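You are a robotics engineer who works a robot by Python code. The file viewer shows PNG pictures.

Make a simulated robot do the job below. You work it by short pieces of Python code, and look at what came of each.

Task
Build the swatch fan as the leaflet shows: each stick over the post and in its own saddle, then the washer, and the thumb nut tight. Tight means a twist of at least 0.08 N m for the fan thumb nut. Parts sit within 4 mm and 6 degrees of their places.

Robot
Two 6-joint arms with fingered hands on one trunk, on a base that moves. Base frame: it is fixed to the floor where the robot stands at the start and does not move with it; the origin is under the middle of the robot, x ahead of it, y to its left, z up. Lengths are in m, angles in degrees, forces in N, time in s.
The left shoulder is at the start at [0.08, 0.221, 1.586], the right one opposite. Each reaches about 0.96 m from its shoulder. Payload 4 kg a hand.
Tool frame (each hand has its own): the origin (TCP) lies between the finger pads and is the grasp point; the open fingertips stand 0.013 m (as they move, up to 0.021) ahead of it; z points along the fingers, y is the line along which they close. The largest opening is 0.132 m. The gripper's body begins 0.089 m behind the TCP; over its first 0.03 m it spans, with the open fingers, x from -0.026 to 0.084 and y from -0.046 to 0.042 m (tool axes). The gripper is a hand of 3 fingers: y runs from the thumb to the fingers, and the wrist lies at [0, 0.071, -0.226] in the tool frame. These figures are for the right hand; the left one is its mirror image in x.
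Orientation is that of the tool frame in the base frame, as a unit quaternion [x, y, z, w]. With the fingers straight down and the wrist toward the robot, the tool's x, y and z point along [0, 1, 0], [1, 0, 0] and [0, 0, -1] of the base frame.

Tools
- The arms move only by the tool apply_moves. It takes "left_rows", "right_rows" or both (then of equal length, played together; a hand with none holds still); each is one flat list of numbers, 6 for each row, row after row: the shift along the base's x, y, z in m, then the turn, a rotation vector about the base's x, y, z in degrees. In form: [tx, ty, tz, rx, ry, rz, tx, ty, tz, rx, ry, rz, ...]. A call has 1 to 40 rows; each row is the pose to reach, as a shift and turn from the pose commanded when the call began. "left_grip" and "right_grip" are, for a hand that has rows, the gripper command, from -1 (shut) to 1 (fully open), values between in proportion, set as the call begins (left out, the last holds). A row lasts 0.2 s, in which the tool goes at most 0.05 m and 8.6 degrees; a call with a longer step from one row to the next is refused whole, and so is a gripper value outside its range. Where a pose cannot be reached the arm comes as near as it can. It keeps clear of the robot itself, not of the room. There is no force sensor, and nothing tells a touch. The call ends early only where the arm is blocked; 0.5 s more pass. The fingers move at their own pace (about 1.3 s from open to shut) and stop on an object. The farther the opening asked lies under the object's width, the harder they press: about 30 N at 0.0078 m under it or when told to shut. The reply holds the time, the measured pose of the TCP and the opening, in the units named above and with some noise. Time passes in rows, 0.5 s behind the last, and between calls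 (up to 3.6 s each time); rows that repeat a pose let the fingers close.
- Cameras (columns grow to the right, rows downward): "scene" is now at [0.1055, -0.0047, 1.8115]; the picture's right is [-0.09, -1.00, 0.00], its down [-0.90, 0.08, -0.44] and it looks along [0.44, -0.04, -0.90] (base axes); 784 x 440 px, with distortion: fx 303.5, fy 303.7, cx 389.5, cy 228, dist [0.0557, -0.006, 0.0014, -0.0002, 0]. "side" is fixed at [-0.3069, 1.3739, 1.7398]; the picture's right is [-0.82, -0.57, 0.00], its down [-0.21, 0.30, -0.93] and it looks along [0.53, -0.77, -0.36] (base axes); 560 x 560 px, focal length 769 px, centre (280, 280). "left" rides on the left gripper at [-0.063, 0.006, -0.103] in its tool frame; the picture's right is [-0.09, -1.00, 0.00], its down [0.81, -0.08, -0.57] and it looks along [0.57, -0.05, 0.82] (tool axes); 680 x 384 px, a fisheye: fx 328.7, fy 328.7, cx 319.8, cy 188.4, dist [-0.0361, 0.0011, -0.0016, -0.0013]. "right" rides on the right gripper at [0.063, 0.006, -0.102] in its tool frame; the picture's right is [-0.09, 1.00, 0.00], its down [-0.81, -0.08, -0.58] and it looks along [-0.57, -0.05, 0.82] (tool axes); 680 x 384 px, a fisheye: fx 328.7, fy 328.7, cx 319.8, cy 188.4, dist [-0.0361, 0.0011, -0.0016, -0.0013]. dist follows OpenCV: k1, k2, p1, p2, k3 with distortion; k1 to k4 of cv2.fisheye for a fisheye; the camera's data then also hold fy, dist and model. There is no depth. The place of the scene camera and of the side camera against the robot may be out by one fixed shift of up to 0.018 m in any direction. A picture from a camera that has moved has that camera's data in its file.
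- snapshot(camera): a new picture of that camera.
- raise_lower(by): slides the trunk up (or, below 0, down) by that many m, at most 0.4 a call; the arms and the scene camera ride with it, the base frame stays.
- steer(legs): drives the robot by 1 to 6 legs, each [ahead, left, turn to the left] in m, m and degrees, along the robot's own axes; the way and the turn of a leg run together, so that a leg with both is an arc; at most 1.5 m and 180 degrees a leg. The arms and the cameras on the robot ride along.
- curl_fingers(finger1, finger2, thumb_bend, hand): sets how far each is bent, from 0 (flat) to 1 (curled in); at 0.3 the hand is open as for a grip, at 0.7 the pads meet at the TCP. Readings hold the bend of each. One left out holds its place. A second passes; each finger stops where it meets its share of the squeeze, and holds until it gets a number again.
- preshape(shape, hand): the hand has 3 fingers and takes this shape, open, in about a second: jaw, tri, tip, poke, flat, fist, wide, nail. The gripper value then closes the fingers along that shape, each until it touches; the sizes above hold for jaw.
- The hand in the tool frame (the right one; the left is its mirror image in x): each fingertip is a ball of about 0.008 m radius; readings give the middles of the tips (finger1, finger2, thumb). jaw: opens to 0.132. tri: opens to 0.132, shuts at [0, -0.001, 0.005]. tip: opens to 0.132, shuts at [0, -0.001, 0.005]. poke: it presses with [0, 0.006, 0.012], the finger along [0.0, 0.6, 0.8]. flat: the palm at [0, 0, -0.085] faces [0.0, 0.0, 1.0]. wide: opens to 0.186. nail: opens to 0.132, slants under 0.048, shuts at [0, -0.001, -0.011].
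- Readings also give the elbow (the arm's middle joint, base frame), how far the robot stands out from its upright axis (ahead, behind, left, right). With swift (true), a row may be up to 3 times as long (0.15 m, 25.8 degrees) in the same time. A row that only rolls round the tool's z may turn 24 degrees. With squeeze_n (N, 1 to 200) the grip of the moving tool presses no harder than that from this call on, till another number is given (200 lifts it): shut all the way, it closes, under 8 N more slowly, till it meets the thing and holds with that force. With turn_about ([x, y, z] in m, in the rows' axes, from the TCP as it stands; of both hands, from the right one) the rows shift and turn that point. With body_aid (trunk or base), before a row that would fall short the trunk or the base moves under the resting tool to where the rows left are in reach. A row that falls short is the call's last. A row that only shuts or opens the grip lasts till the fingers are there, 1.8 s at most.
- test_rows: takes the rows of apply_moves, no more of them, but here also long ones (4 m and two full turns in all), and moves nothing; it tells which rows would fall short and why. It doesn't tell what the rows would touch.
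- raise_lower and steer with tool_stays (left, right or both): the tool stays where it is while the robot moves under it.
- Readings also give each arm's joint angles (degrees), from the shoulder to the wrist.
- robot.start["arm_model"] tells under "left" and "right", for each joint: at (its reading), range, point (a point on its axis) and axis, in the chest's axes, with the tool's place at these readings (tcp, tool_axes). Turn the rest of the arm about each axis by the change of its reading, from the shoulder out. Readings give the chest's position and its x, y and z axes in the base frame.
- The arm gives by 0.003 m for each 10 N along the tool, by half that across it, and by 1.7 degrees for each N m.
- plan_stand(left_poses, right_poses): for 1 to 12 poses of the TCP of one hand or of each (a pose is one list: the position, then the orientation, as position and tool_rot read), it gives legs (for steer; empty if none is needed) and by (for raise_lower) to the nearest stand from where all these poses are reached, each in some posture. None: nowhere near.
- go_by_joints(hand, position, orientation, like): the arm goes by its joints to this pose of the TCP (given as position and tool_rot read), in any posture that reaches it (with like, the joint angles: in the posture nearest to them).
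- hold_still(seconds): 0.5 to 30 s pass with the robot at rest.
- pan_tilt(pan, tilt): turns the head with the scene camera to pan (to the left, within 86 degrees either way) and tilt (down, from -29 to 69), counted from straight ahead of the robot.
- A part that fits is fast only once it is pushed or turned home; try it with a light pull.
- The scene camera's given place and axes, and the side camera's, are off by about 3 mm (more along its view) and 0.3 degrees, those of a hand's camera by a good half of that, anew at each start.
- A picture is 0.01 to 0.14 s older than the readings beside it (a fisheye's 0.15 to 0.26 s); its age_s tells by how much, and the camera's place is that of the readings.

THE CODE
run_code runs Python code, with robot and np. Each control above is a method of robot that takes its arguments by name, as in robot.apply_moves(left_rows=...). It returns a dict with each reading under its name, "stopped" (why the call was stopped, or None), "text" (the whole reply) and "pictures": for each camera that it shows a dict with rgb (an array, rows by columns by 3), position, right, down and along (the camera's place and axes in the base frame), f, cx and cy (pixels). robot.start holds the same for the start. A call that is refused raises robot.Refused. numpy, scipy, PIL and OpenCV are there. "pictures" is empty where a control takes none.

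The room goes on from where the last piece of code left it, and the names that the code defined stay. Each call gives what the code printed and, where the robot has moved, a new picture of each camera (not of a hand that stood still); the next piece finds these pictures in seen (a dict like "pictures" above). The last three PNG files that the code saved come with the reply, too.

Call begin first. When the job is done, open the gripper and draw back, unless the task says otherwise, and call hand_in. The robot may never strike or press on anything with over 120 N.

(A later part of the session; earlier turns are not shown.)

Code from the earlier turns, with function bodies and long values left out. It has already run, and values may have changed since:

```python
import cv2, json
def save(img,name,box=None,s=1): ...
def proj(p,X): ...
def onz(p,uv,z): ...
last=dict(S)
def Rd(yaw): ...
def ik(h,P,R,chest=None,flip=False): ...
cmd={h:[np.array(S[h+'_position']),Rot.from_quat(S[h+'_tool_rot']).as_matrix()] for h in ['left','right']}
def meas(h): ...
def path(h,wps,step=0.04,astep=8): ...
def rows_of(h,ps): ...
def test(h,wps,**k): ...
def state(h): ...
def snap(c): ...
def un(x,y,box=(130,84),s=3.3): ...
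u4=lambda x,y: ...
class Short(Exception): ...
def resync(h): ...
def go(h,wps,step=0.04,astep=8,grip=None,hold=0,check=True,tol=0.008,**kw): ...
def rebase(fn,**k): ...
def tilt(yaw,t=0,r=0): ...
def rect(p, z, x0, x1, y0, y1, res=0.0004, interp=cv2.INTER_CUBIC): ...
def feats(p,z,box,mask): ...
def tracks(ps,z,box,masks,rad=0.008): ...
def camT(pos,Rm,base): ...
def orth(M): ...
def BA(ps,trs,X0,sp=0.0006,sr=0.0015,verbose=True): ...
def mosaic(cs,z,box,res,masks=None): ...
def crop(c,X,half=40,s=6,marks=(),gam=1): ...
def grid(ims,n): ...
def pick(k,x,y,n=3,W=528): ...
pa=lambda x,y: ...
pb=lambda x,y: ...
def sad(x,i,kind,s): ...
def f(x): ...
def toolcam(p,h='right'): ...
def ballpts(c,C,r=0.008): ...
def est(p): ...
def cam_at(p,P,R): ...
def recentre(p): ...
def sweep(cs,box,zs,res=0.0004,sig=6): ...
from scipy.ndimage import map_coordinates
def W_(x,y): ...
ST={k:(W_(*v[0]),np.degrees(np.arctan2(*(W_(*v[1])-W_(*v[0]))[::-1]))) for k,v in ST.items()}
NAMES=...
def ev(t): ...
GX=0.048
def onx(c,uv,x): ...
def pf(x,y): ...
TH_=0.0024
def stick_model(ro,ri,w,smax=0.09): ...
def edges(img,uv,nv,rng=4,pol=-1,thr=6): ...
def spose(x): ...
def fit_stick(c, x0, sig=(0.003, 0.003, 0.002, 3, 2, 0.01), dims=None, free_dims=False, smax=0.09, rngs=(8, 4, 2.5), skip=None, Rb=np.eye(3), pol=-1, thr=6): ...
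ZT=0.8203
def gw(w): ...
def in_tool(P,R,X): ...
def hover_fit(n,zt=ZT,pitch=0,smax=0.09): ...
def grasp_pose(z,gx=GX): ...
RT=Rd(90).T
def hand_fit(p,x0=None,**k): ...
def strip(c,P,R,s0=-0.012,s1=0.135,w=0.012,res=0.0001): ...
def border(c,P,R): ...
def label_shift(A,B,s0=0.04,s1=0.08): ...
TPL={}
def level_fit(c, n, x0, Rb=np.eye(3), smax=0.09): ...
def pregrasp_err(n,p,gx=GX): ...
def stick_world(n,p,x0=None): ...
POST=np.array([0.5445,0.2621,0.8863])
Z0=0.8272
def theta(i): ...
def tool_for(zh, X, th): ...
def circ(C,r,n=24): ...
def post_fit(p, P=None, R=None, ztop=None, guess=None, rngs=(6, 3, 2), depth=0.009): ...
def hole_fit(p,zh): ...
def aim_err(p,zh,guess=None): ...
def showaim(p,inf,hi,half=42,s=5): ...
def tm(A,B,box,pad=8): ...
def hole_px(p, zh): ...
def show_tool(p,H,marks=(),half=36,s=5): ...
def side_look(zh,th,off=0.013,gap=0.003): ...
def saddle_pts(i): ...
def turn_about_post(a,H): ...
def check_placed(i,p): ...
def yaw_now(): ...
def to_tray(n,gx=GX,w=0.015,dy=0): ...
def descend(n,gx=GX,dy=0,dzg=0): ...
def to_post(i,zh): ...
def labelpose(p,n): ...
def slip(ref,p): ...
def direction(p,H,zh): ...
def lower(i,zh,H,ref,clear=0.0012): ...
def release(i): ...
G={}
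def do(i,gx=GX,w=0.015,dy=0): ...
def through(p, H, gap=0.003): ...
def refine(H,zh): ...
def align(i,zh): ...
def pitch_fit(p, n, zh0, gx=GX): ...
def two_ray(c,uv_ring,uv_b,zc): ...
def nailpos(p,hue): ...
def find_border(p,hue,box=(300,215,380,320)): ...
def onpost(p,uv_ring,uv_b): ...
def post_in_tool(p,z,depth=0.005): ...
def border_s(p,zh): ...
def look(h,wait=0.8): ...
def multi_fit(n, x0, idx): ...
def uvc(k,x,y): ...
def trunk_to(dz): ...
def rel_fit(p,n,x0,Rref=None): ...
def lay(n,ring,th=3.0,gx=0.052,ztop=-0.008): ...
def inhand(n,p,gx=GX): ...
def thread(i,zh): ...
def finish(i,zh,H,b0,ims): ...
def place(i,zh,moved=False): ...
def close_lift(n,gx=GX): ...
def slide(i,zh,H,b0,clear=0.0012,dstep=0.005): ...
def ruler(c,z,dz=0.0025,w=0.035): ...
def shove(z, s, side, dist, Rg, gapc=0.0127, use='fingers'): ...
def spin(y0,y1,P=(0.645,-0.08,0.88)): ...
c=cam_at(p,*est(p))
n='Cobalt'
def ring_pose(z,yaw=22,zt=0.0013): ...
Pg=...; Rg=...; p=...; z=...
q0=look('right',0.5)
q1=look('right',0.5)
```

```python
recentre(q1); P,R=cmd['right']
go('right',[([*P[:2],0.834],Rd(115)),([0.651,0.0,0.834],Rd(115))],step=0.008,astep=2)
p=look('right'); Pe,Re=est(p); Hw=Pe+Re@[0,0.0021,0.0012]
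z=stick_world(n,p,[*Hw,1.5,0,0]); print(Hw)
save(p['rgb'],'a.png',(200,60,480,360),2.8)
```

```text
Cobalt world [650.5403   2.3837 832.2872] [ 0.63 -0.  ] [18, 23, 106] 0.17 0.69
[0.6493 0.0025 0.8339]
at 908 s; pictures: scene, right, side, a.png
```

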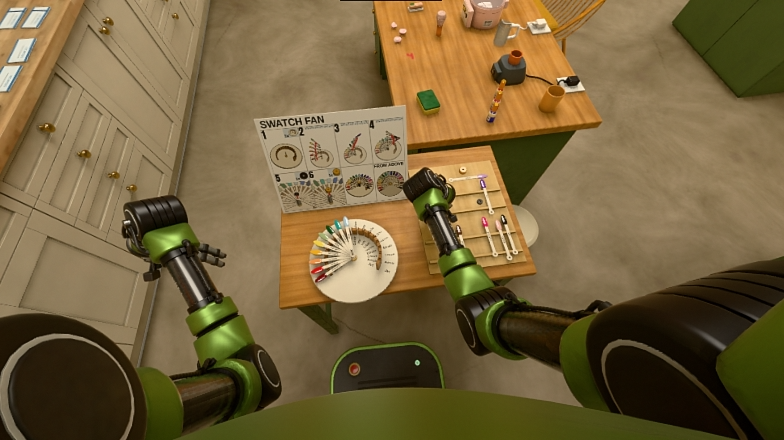

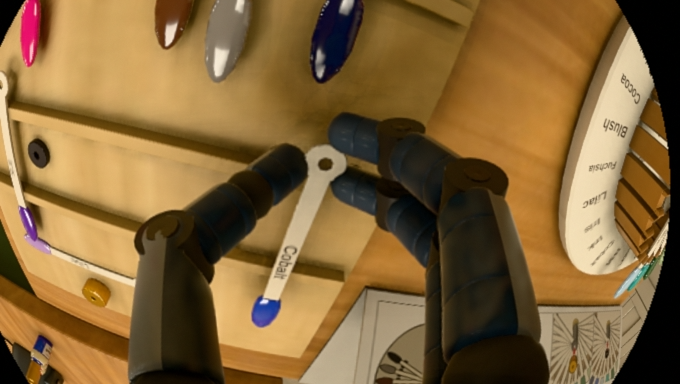

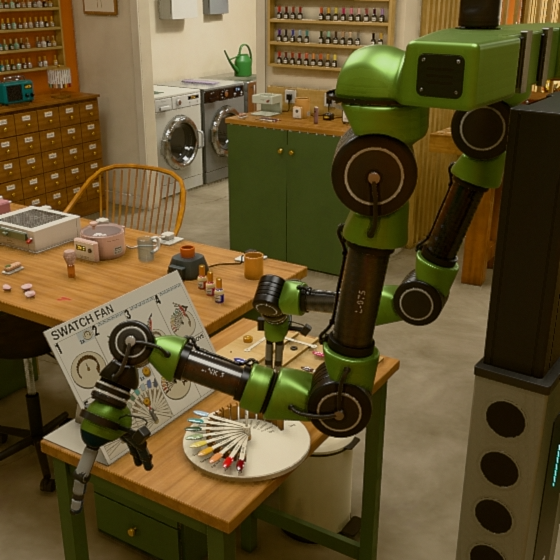

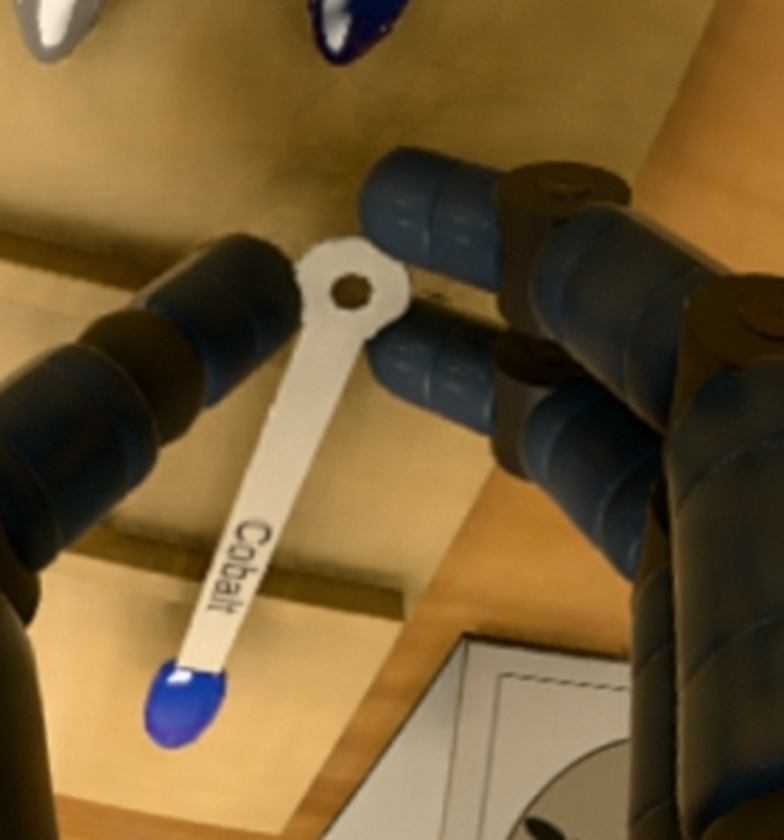

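```python
go('right',[([0.6495,0.0,0.828],Rd(117.2))],step=0.003); recentre(look('right',0.5))
go('right',[([0.6495,0.0,0.8228],Rd(117.2))],step=0.002); q0=look('right',0.5)
go('right',[tuple(cmd['right'])],grip=gw(0.018),hold=4); q1=look('right',0.5)
go('right',[(cmd['right'][0]+[0,0,0.022],cmd['right'][1])],step=0.005)
go('right',[([0.697,0.004,0.845],Rd(93))],step=0.015,grip=gw(0.015))
p=look('right'); z=stick_world(n,p,[0.6485,0.002,ZT,3,0,0]); ST[n]=(z[:2],z[3])
save(np.hstack([q['rgb'][20:350,230:420] for q in (q0,q1,p)]),'a.png',None,2)
```

```text
Cobalt world [648.9341   1.6214 820.9447] [4.52 0.  ] [34, 24, 106] 0.18 0.51
at 917 s; pictures: scene, right, side, a.png
```

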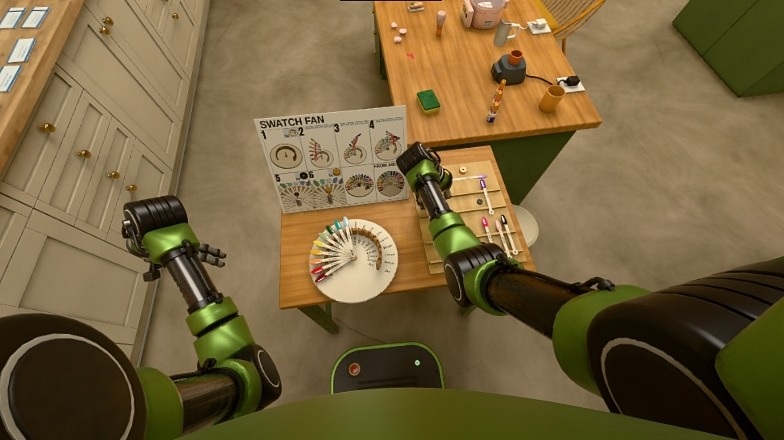

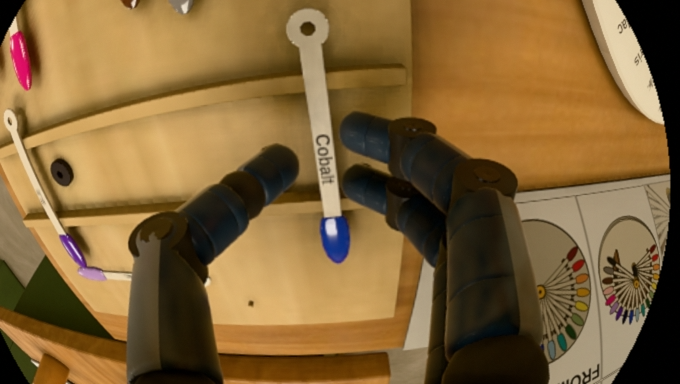

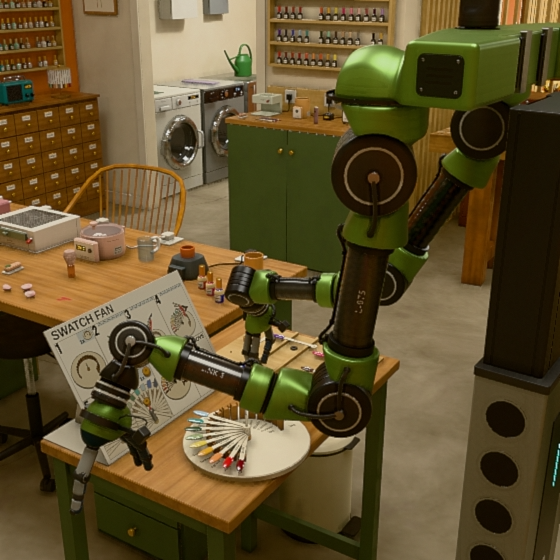

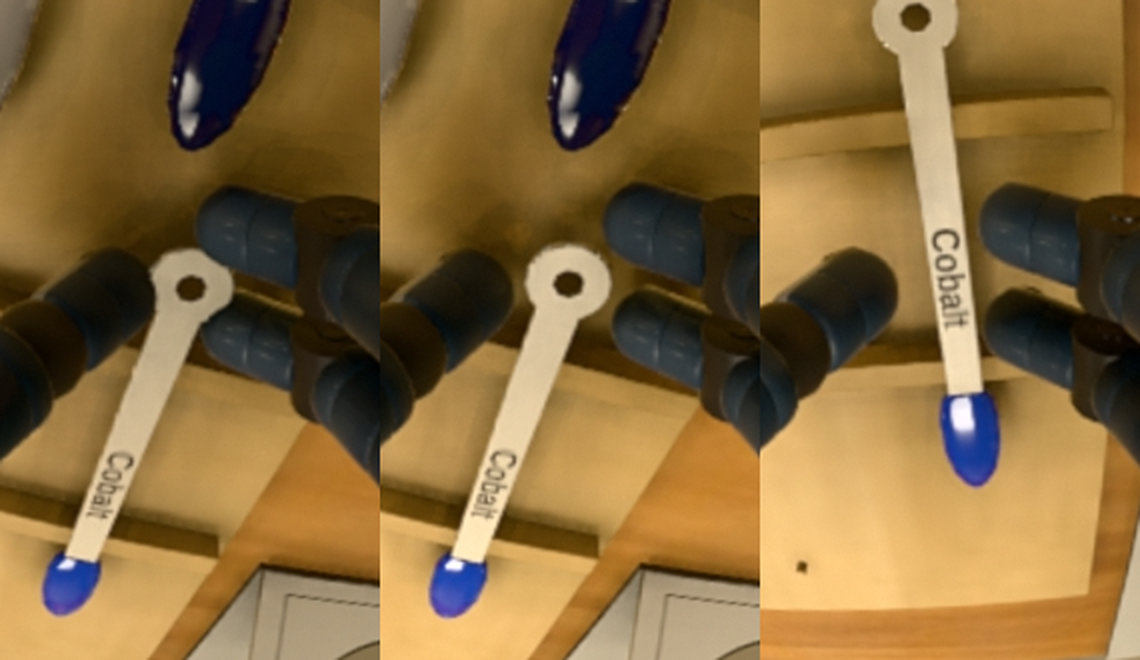

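```python
print({k:v.shape for k,v in TPL.items()})
gx=0.049
trunk_to(-0.075)
p=descend(n,gx); zh,inf=inhand(n,p,gx); print(est(p)[0])
P_,R_=spose(zh); s1=strip(toolcam(p),P_,RT@R_,w=0.009); save(s1,'a.png',None,0.8)
T=np.vstack([np.clip(128+60*(TPL[k]-TPL[k].mean())/TPL[k].std(),0,255) for k in NAMES[9:]]).astype(np.uint8); save(T,'b.png',None,1)
```

```text
{'Garnet': (180, 1471, 3), 'Poppy': (180, 1471, 3), 'Apricot': (180, 1471, 3), 'Saffron': (180, 1471, 3), 'Sage': (180, 1471, 3), 'Forest': (180, 1471, 3), 'Lagoon': (180, 1471, 3), 'Mist': (180, 1471, 3), 'Ink': (180, 1471, 3), 'Iris': (180, 1471, 3), 'Fuchsia': (180, 1471, 3), 'Blush': (180, 1471, 3), 'Cocoa': (180, 1471, 3), 'Pebble': (180, 1471, 3), 'Jet': (180, 1471, 3), 'Lemon': (180, 1471, 3), 'Cobalt': (180, 1471, 3), 'Lilac': (180, 1471, 3)}
trunk -0.075 [ 0.1  0.3 -0.3]
Cobalt world [649.0815   1.7361 821.0083] [4.48 0.  ] [35, 24, 106] 0.2 0.51
Cobalt world [649.489    0.4862 819.5959] [4.48 0.  ] [33, 22, 105] 0.23 0.49
  corr [-0.33  0.39 -1.92]
Cobalt world [648.7365   1.604  820.7998] [4.42 0.  ] [34, 24, 103] 0.26 0.47
  corr [-0.59 -0.27 -0.14]
in hand [49.58 -0.72  1.33] -0.01 [34, 24, 103] 0.47 w 0.0146 border 104.1
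[0.6981 0.0062 0.822 ]
at 924 s; pictures: scene, right, left, side, a.png, b.png
```

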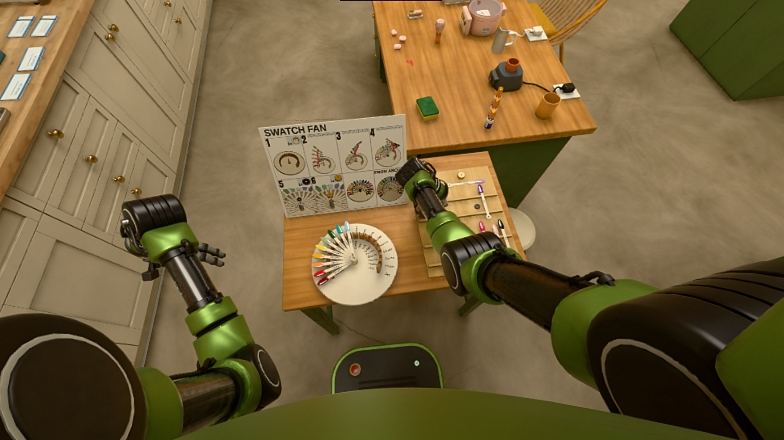

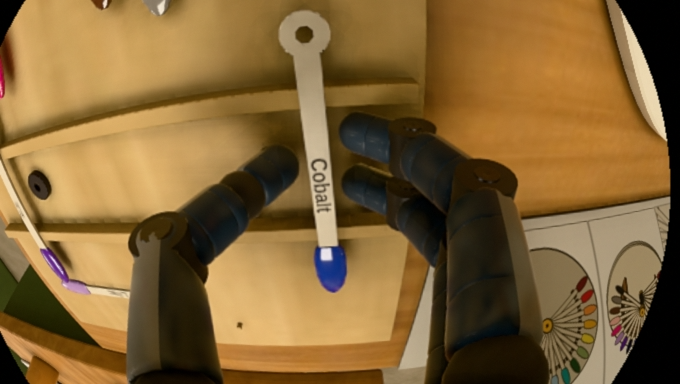

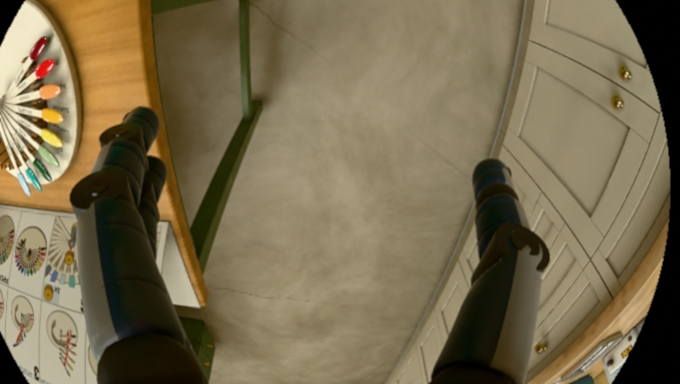

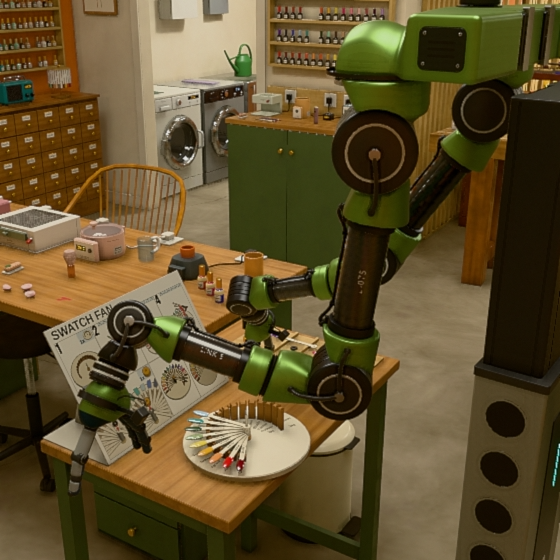

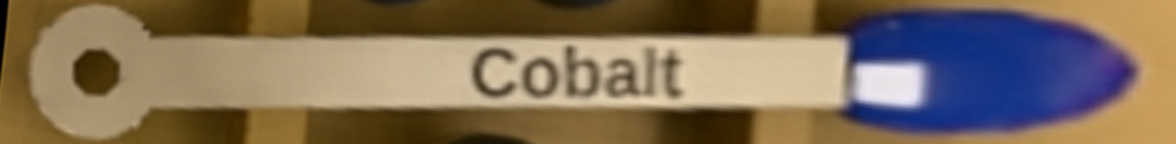

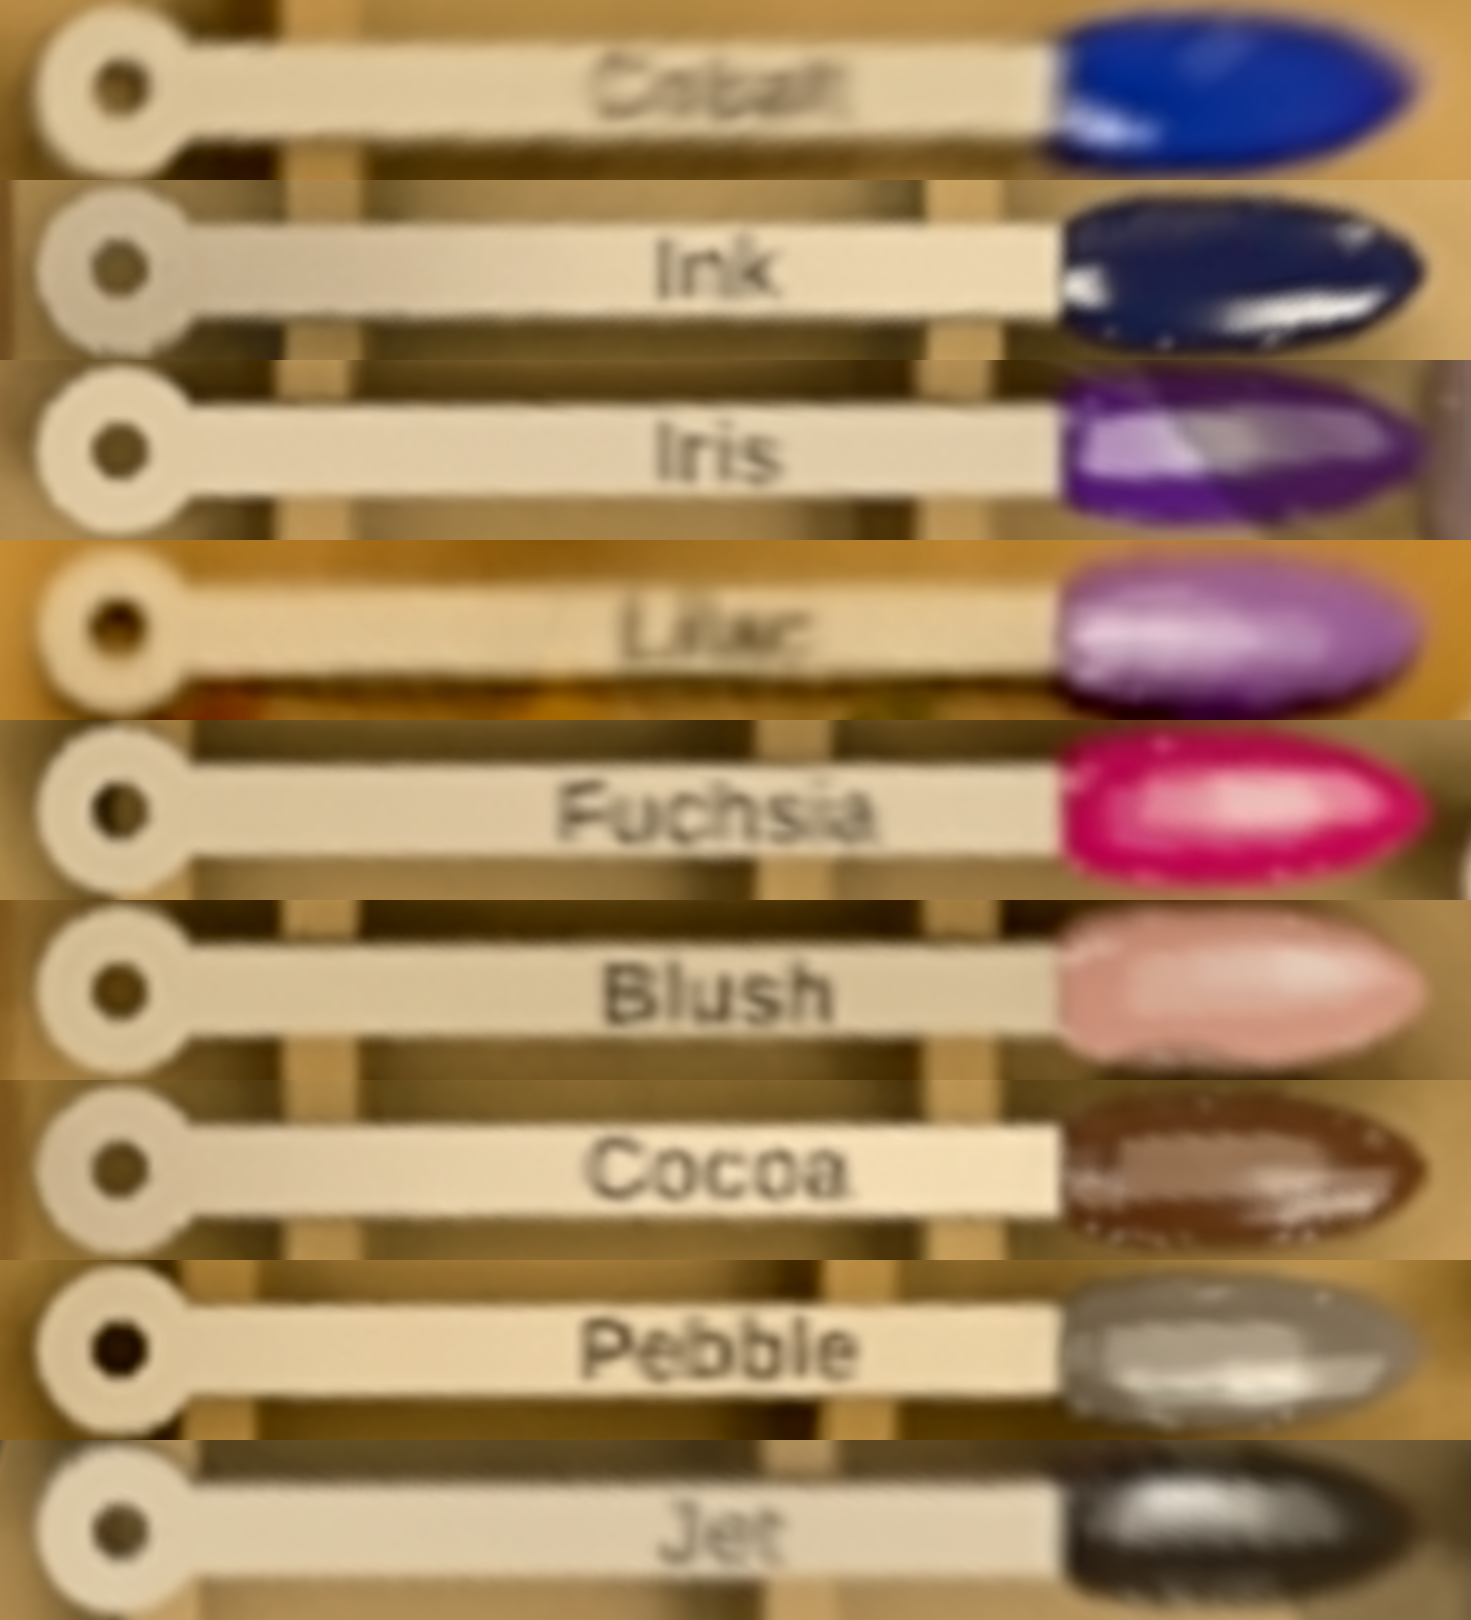

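```python
def border_s(p,zh):
    c=toolcam(p); P,R=spose(np.r_[zh[:4],0,0]); im=strip(c,P,RT@R,0.072,0.112,0.0035,0.0002).astype(np.float32)
    L=np.log(im+10); F=np.dstack([L[...,0]-L[...,1],L[...,2]-L[...,1],0.35*L[...,1]]); F=cv2.GaussianBlur(F,(0,0),1)
    g=np.minimum(np.linalg.norm(F[:,8:]-F[:,:-8],axis=2),0.6); pr=0.5*(g.mean(0)+np.percentile(g,35,axis=0)); s=0.072+0.0002*(4+np.arange(len(pr))); pr[s<0.0775]=0
    k=np.nonzero(pr>0.45*pr.max())[0][0]; k=k+pr[k:k+8].argmax(); lo,hi=max(0,k-6),k+7; w=np.maximum(pr[lo:hi]-0.5*pr[k],0)
    return round(float((w*s[lo:hi]).sum()/w.sum()*1000),1)
TPL['Cobalt']=s1
zh,inf=inhand(n,p,gx)
zh,pl=close_lift(n,gx); G['zh']=zh
save(pl['rgb'],'a.png',(200,0,480,330),2.2)
```

```text
in hand [49.58 -0.72  1.33] -0.01 [34, 24, 103] 1.0 w 0.0146 border 94.5
in hand [49.43  0.05  0.79] -1.12 [33, 17, 90] 0.92 w 0.0053 border 93.7
at 930 s; pictures: scene, right, side, a.png
```

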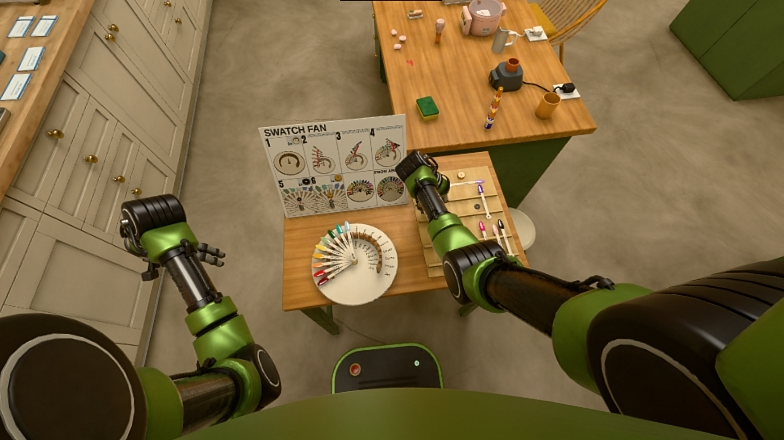

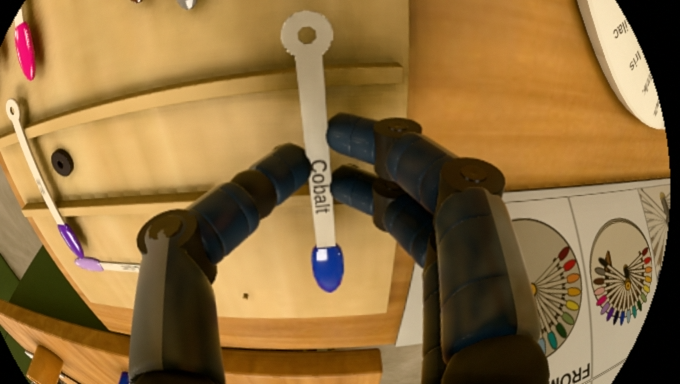

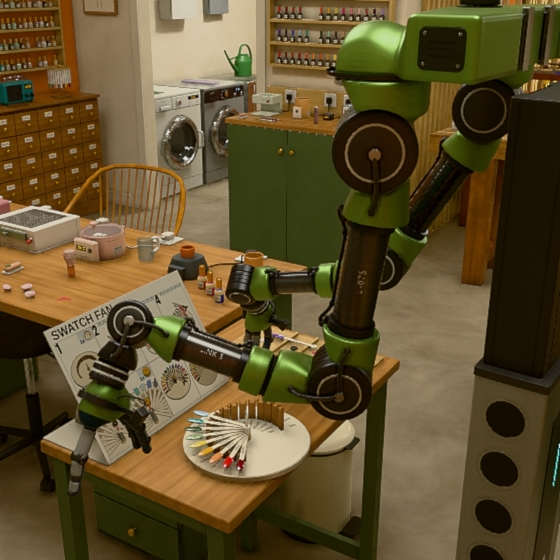

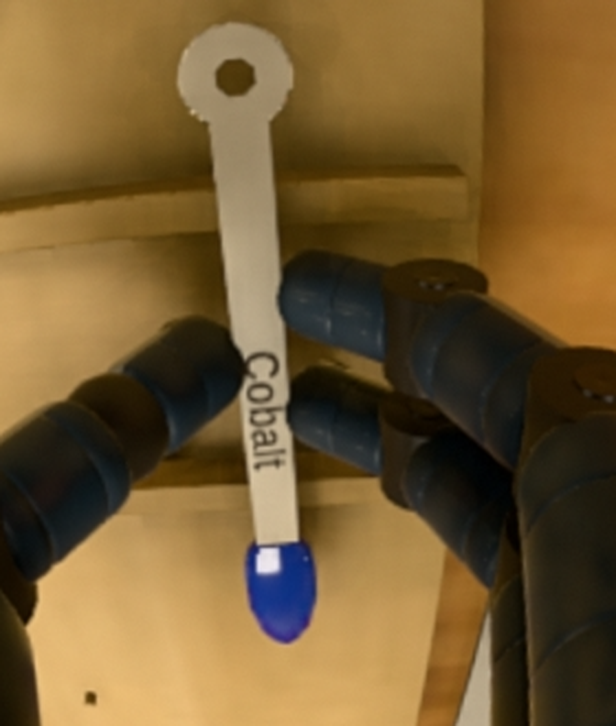

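```python
def marg(P,R,dz,base=(0.113,0.192)): return ik('right',np.array(P,float),R,np.array([*base,1.585+dz]))[1]
zt_=np.array([0.048,0,0.001,0,0,0])
for i in range(9,18):
    th=theta(i); out=[]
    for dz in (-0.05,-0.04,-0.03,-0.02,-0.01,-0.003):
        Ph,Rh=tool_for(zt_,POST+[0,0,0.014]+0.013*ev(th+90),th); Pr,Rr=tool_for(zt_,[*POST[:2],Z0+0.0024*i+0.0115],th)
        mid=marg([0.58,0.10,0.90],Rd(0.5*(93+th+90)),dz)
        out.append('%d/%d/%d'%(mid,marg(Ph,Rh,dz),marg(Pr,Rr,dz)))
    print(i,round(th+90),out)
```

```text
9 85 ['8/7/15', '9/9/18', '11/11/19', '12/14/-50', '14/17/-51', '15/20/-51']
10 71 ['5/3/10', '6/5/13', '8/8/18', '9/11/-50', '11/14/-51', '12/17/-51']
11 57 ['1/0/6', '3/1/9', '5/4/12', '6/7/13', '8/11/-50', '9/14/-51']
12 43 ['0/-3/2', '0/-1/4', '2/1/7', '3/4/11', '5/7/15', '6/9/-50']
13 29 ['-3/-5/0', '-1/-3/1', '0/-1/4', '1/1/7', '3/4/10', '4/6/13']
14 15 ['-5/-5/-1', '-3/-3/0', '-2/-1/2', '0/0/5', '1/2/7', '2/4/10']
15 1 ['-7/-4/0', '-5/-2/1', '-3/0/3', '-2/1/5', '0/3/7', '1/4/9']
16 -13 ['-8/0/2', '-7/0/4', '-5/2/6', '-3/4/8', '-1/6/10', '0/7/11']
17 -27 ['-10/4/8', '-8/6/9', '-6/7/11', '-4/9/13', '-2/11/14', '-1/12/15']
at 930 s; pictures: none, as the robot has not moved
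```

```python
TRK={9:-0.04,10:-0.033,11:-0.025,12:-0.015,13:-0.008,14:-0.003,15:-0.003,16:-0.003,17:-0.003}
def to_post(i,zh):
    th=theta(i); P1,R1=tool_for(zh,POST+[0,0,0.015]+0.013*ev(th+90),th); P,R=cmd['right']
    y0=yaw_now(); y1=th+90; y0=(y0-y1+180)%360-180+y1
    go('right',[([*P[:2],0.865],R),([0.61,0.0,0.87],Rd(y0))],step=0.03); trunk_to(TRK[i])
    go('right',[([0.62,0.09,0.897],Rd(0.4*y0+0.6*y1)),(P1,R1)],step=0.03,astep=6)
    P1,R1=tool_for(zh,POST+[0,0,0.011]+0.013*ev(th+90),th); go('right',[(P1,R1)],step=0.008)
    recentre(look('right'))
for i in range(9,18):
    y1=theta(i)+90; print(i,round(marg([0.61,0,0.87],Rd(93),TRK[i])),round(marg([0.62,0.09,0.897],Rd(0.4*93+0.6*y1),TRK[i])))
place(9,zh)
```

```text
9 24 13
10 25 11
11 27 9
12 28 8
13 29 7
14 30 6
15 30 5
16 30 4
17 30 4
trunk -0.04 [ 0.2 -1.   0.1]
post [545.26 262.07] 31 / 31 hole [49.3   0.46] 24 2.98 z err 0.32
  hole [ 0. -0.] 20 err [-1.2 -0.1] 25.8 15
  hole [-0. -0.] 20 err [-0.2 -0.2] 25.1 20
  thread 94.0 [94.0, 93.7, 93.9]
  slide 94.0 [(93.7, 0.9, 0.5), (93.8, -0.6, 0.3), (93.2, 0.2, -0.7), (94.1, 0.2, 0.0)]
  dir [-0.24] [16, 11, 53] z 0.34
placed Cobalt (6.642604e-05, 0.9432314038276672)
at 956 s; pictures: scene, right, left, side, a.png
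```

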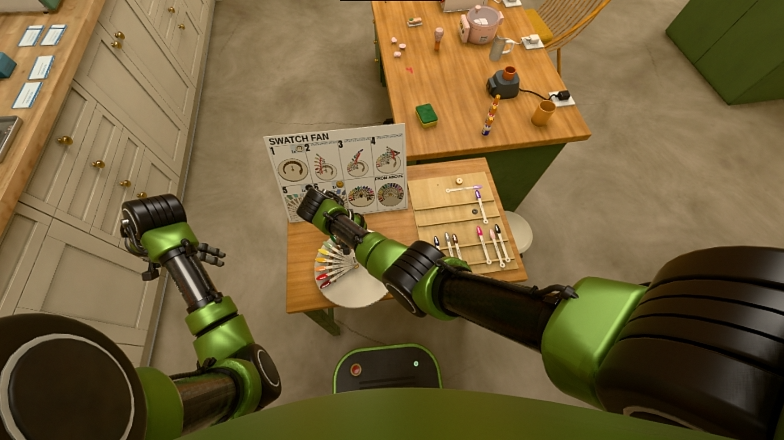

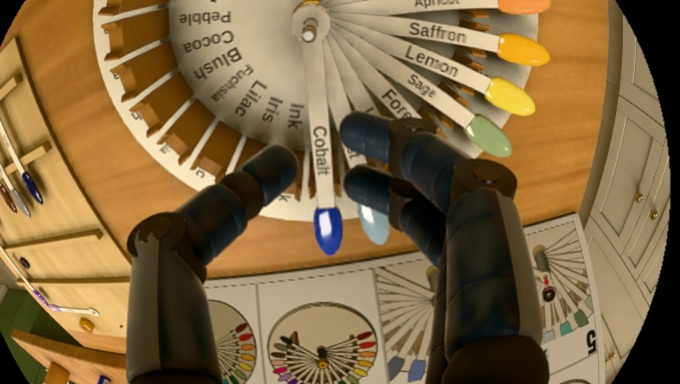

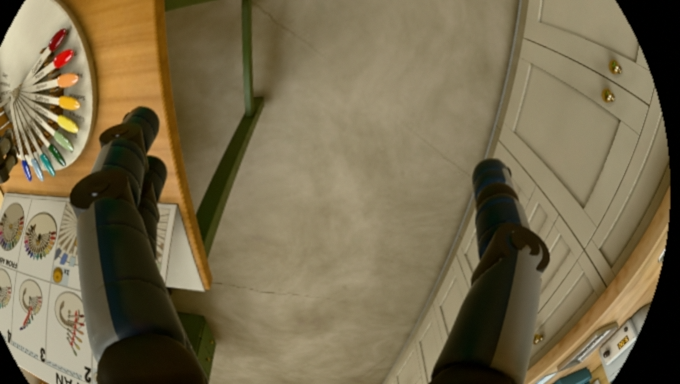

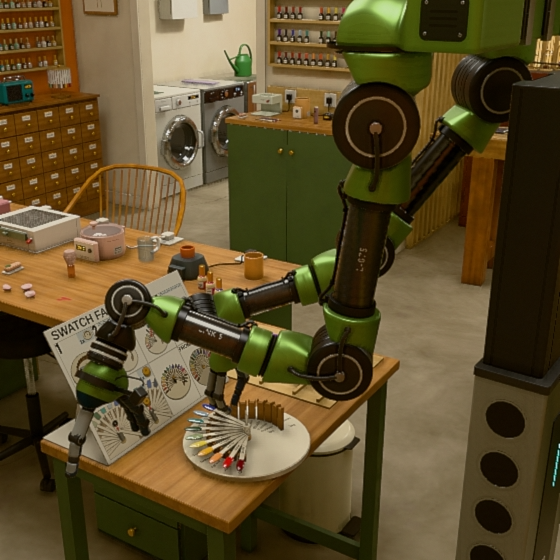

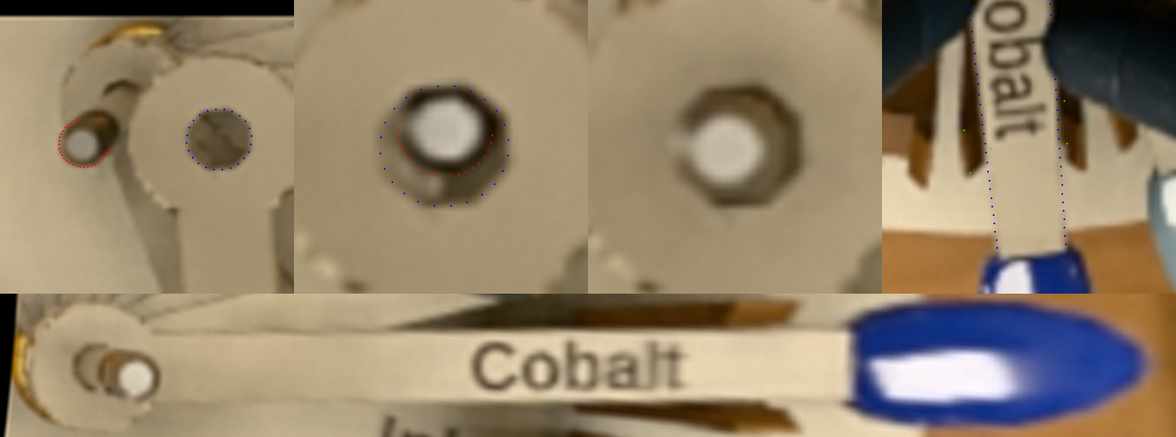

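```python
def leave_post(w=0.015,dz=-0.055):
    P,R=cmd['right']
    if P[1]>0.12:
        y1=(yaw_now()+90)%360-90
        go('right',[([*P[:2],0.901],R),([0.62,0.09,0.897],Rd(0.4*93+0.6*y1)),([0.61,0.0,0.87],Rd(93))],grip=gw(w))
    if dz is not None: trunk_to(dz)
def to_tray(n,gx=GX,w=0.015,dy=0,dz=None):
    Pg=np.r_[ST[n][0],ZT+0.0006]+gx*ev(ST[n][1])+dy*ev(ST[n][1]+90); Rg=Rd(ST[n][1]+90)
    leave_post(w,dz if dz is not None else (-0.055 if Pg[0]<0.62 else -0.085)); P,R=cmd['right']
    go('right',[([*P[:2],max(P[2],0.85)],R),([*Pg[:2],0.86],Rg),(Pg+[0,0,0.022],Rg)],grip=gw(w))
def pick(i,gx=GX,w=0.015,dy=0):
    n=NAMES[i]; to_tray(n,gx,w,dy); p=descend(n,gx,dy); G['pre']=p; zh,inf=inhand(n,p,gx); b=border_s(p,zh)
    assert 0.0004<zh[2]<0.0017 and abs(b-94.2)<1.3,'check the height'
    zh,pl=close_lift(n,gx); G['zh']=zh; return zh
n='Ink'; zh=pick(10); place(10,zh)
```

```text
trunk -0.055 [ 0.1 -0.8 -0.1]
Ink world [493.1229 -15.8037 820.6865] [3.01 0.  ] [34, 24, 104] 0.23 0.74
Ink world [492.3425 -17.5603 821.2186] [3.02 0.  ] [32, 23, 104] 0.29 0.75
  corr [ 0.24 -0.5  -1.26]
Ink world [493.0334 -16.716  821.1788] [2.96 0.  ] [30, 23, 104] 0.33 0.74
  corr [0.16 0.1  0.35]
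in hand [47.8  -0.45  0.83] 0.05 [31, 23, 104] 0.74 w 0.016 border 94.1
in hand [47.42  1.54  1.2 ] -1.6 [30, 17, 89] 0.62 w 0.0061 border 93.4
trunk -0.033 [ 2.1  0.9 -1. ]
post [543.98 261.5 ] 31 / 31 hole [47.64  2.35] 24 2.93 z err -0.74
  hole [ 0.  -0.6] 19 err [-0.7  1. ] 26.0 13
  hole [-0.1 -0. ] 20 err [ 1.4 -1.4] 29.1 12
  hole [-0.3 -1. ] 21 err [-0.3  1.2] 21.6 13
  hole [-0. -0.] 22 err [-0.1  1.1] 22.6 14
  hole [0.  0.4] 21 err [ 1.4 -1.4] 27.3 12
  hole [-0.  -0.1] 21 err [ 1.4 -0.6] 33.0 13
  hole [-0.  -0.1] 22 err [-0.6 -0.5] 28.1 17
  hole [-0.  -0.1] 22 err [-1.1  0.7] 27.1 12
  hole [-0.  -0.1] 22 err [0.8 0.2] 20.1 16
Traceback (most recent call last):
  File "code91", line 29, in place
    H,b0,ims=thread(i,zh); G.update(H=H,b0=b0,ims=ims); save(np.hstack(ims),'a.png',None,0.7)
             ~~~~~~^^^^^^
  File "code91", line 12, in thread
    H,ref,ims=align(i,zh); G['ims']=ims; b0=border_s(ref,zh)
              ~~~~~^^^^^^
  File "code66", line 15, in align
    H,p,im=refine(H,zh); return H,p,[im0,im]
           ~~~~~~^^^^^^
  File "code66", line 8, in refine
    assert k<8 and inf['s']>8,'no alignment'
           ^^^^^^^^^^^^^^^^^^
AssertionError: no alignment
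at 995 s; pictures: scene, right, left, side
```

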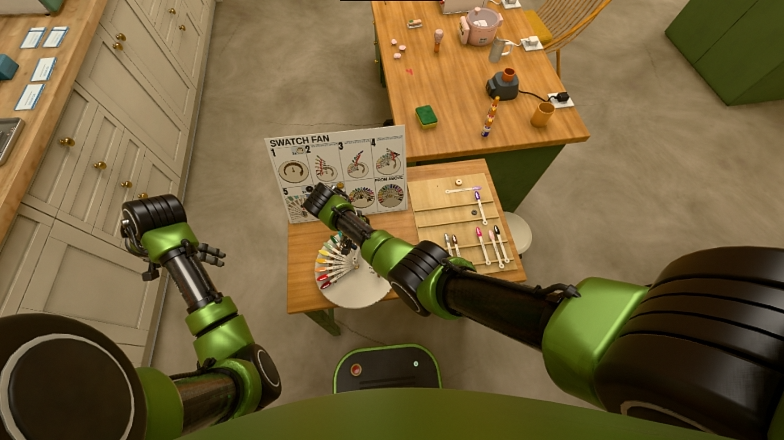

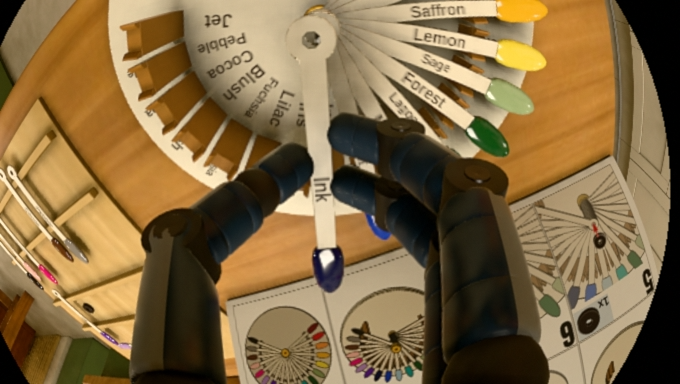

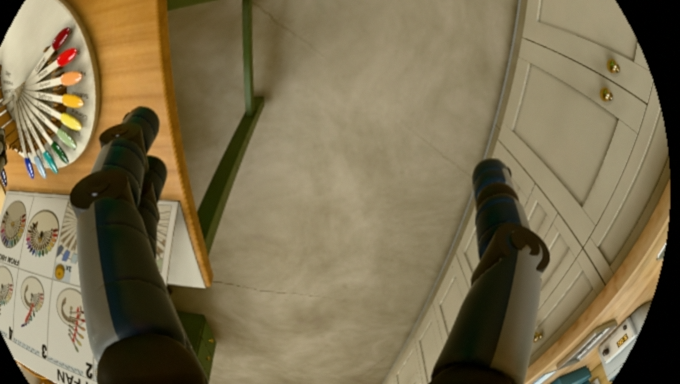

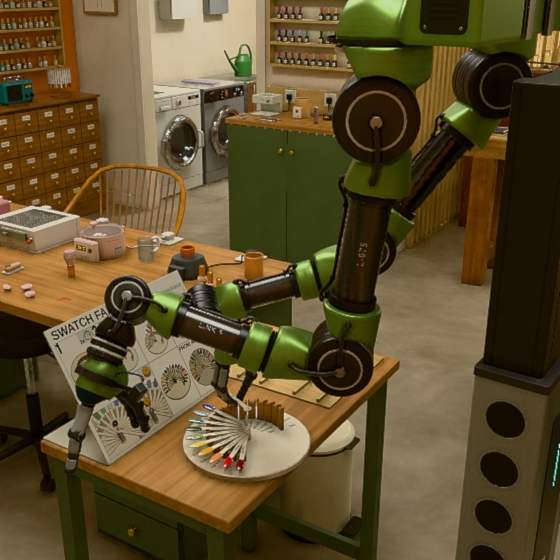

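```python
ims=[]
for k in range(3):
    p=look('right',0.7); zh2,inf=inhand(n,p); H,hi=hole_px(p,np.r_[0.0476,0.0013,zh[2:]]); e,inf=through(p,H); print(H*1000,e*1000,inf['s'],est(p)[0], (est(p)[0]+est(p)[1]@H-POST)*1000)
    ims.append(show_tool(p,H,[(hi['X'],(0,0,255)),(inf['X'],(255,0,0))],half=21,s=10))
save(np.hstack(ims),'a.png')
```

```text
in hand [47.42  2.43  1.1 ] -2.76 [19, 13, 57] 0.64 w 0.005 border 94.3
[47.5912  2.4919  1.2046] [ 1.3 -0.2  0. ] 37.4 [0.5879 0.2434 0.8927] [-1.1517 -1.9015  5.303 ]
in hand [47.44  2.43  1.07] -2.74 [15, 14, 57] 0.64 w 0.005 border 94.3
[47.5914  2.5075  1.2046] [ 1.3 -0.2  0. ] 36.9 [0.5879 0.2434 0.8927] [-1.1472 -1.8866  5.303 ]
in hand [47.47  2.43  1.03] -2.75 [14, 16, 58] 0.64 w 0.005 border 94.3
[47.5822  2.5125  1.2046] [ 1.3 -0.2  0. ] 35.2 [0.5879 0.2433 0.8927] [-1.1396 -1.9339  5.3038]
at 997 s; pictures: scene, side, a.png
```

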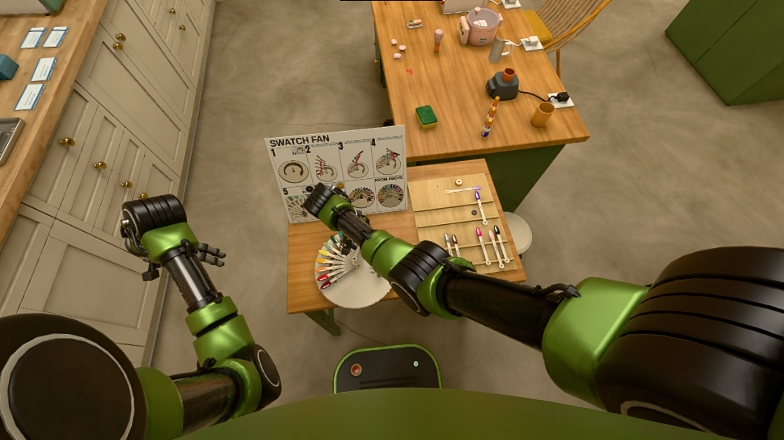

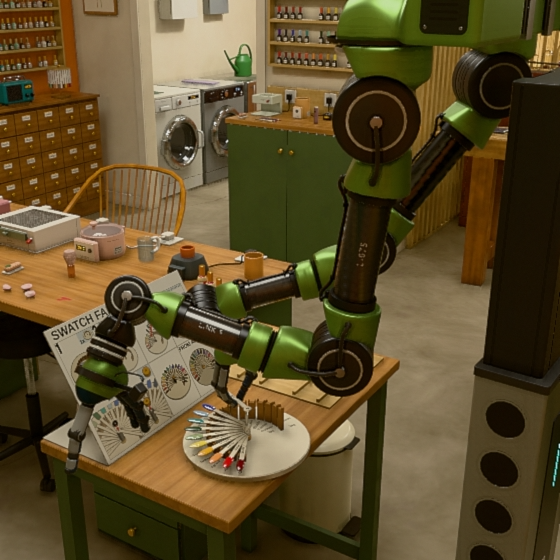

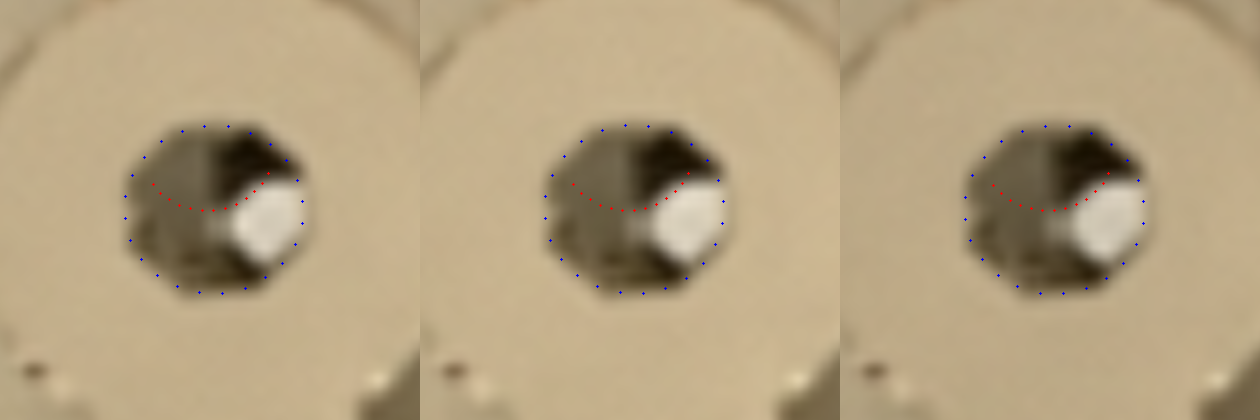

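```python
through_old=through
def through(p,H,gap=0.003):
    c=toolcam(p); img=p['rgb'].astype(float)[...,1:].mean(2); P,R=est(p); dn=R.T@[0,0,-1.0]; C=H+dn*(TH_+gap)
    g=np.arange(-0.0026,0.00261,0.00013); gx_,gy_=np.meshgrid(g,g); m=gx_**2+gy_**2<0.00245**2
    X=H+np.c_[gx_[m],gy_[m],0*gx_[m]]; uv=proj(c,X); I=map_coordinates(img,[uv[:,1],uv[:,0]],order=1)
    d=X-c['position']; Y=c['position']+d*((C[2]-c['position'][2])/d[:,2])[:,None]; Y=(Y-C)[:,:2]*1000
    def sc(e):
        r=np.linalg.norm(Y-e,axis=1); a=1/(1+np.exp((r-1.4)/0.15)); w=1/(1+np.exp((r-2.3)/0.1))
        am=(a*w).sum()/w.sum(); Im=(I*w).sum()/w.sum(); return ((a-am)*(I-Im)*w).sum()/np.sqrt(((a-am)**2*w).sum()+5)
    s=np.arange(-3,3.01,0.25); b=max(((sc(np.array([x,y])),x,y) for x in s for y in s)); s=np.arange(-0.25,0.26,0.05)
    b=max(((sc(np.array([b[1]+x,b[2]+y])),b[1]+x,b[2]+y) for x in s for y in s)); e=np.array([b[1],b[2],0])/1000
    t=np.radians(np.arange(0,360,20)); return e,dict(s=round(b[0]/10,1),n=np.round(through_old(p,H)[0][:2]*1000,1).tolist(),X=C+e+0.0014*np.c_[np.cos(t),np.sin(t),0*t])
e,inf=through(p,H); print(e*1000,inf['s'])
im0=show_tool(p,H,[(hi['X'],(0,0,255)),(inf['X'],(255,0,0))],half=21,s=10)
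zh=zh2; G['zh']=zh
H,ref,im=refine(H,zh); save(np.hstack([im0,im]),'a.png')
```

```text
[-1.35  1.45  0.  ] 126.8
  hole [ 0. -0.] 20 err [-1.4  1.4] 123.7 [1.3, -0.2]
  hole [ 0.  -1.9] 24 err [-0.9  2.2] 108.9 [1.1, -0.6]
  hole [-0.1 -0.1] 20 err [-0.2  1. ] 122.1 [-0.4, 0.7]
  hole [-0. -0.] 22 err [-0.3  0.3] 128.7 [-0.8, 0.4]
at 1002 s; pictures: scene, side, a.png
```

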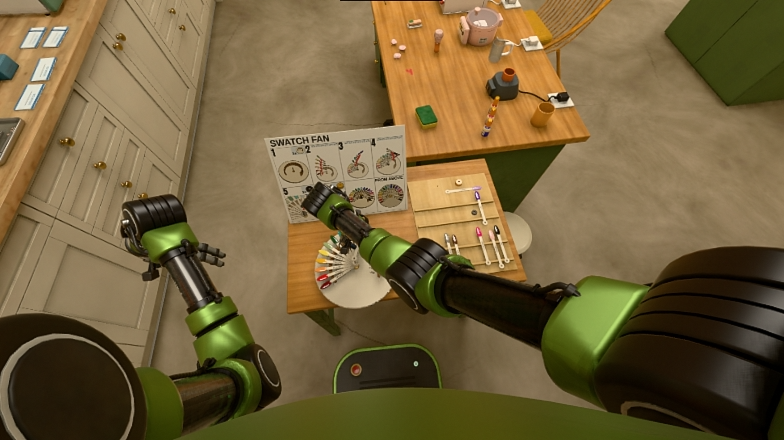

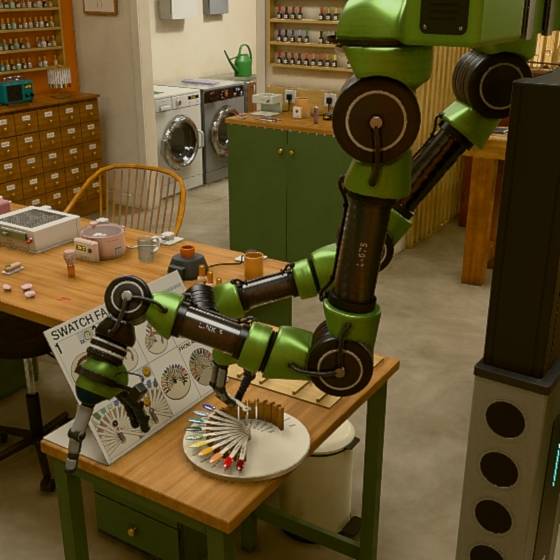

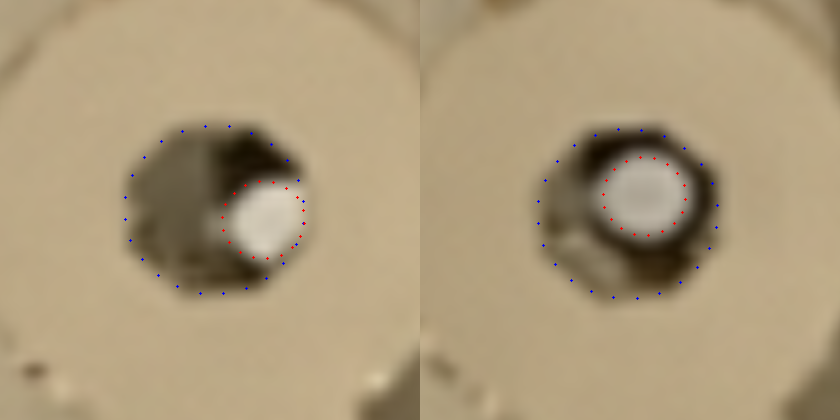

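```python
def thread(i,zh,H=None):
    if H is None: H,ref,ims=align(i,zh)
    else: H,ref,im=refine(H,zh); ims=[im,im]
    G['ims']=ims; b0=border_s(ref,zh)
    for k in range(4):
        Ph=cmd['right'][0].copy(); R=cmd['right'][1]; bs=[]
        for dz in (0.0050,0.0070,0.0095):
            go('right',[(Ph-[0,0,dz],R)],step=0.0015); p=look('right',0.5); bs.append(border_s(p,zh))
            if bs[-1]<b0-1.6: break
        print('  thread',b0,bs)
        if bs[-1]>=b0-1.6: break
        assert k<3,'not threaded'
        go('right',[(Ph,R)],step=0.002); H,ref,ims[1]=refine(H,zh); b0=border_s(ref,zh); assert b0>91,'pitched'
    H2,hi=hole_px(p,np.r_[H,zh[3:]])
    ims.append(show_tool(p,H,half=21,s=10)); return H,b0,ims
def place(i,zh,moved=False,H=None):
    if not moved and H is None: to_post(i,zh)
    H,b0,ims=thread(i,zh,H); G.update(H=H,b0=b0,ims=ims); save(np.hstack(ims),'a.png',None,0.7)
    finish(i,zh,H,b0,ims)
zh,inf=inhand(n,ref); place(10,zh,H=H)
```

```text
in hand [47.34  0.53  1.77] -1.1 [19, 17, 55] 0.63 w 0.0035 border 93.9
  hole [-0. -0.] 22 err [-0.3  0.3] 132.0 [-0.8, 0.4]
  hole [-0.1  0.4] 24 err [-0.3 -0.1] 130.2 [-0.5, -0.1]
  thread 94.5 [92.7]
  hole [-0.1 -0.1] 22 err [ 0.6 -0.3] 96.3 [0.4, -0.3]
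  hole [-0.1 -0.1] 23 err [-0.2 -0.2] 128.5 [-0.5, -0.2]
  thread 94.3 [94.2, 94.2, 94.2]
  slide 94.3 [(93.8, 0.2, -0.2), (92.4, 0.1, -0.4), 'back', 93.2, (93.5, 0.1, 0.4), (93.0, 0.3, -0.2)]
  dir [-0.02, -0.01] [19, 15, 50] z -0.74
placed Ink (0.00074862305, 0.7924594879150391)
at 1024 s; pictures: scene, right, side, a.png
```

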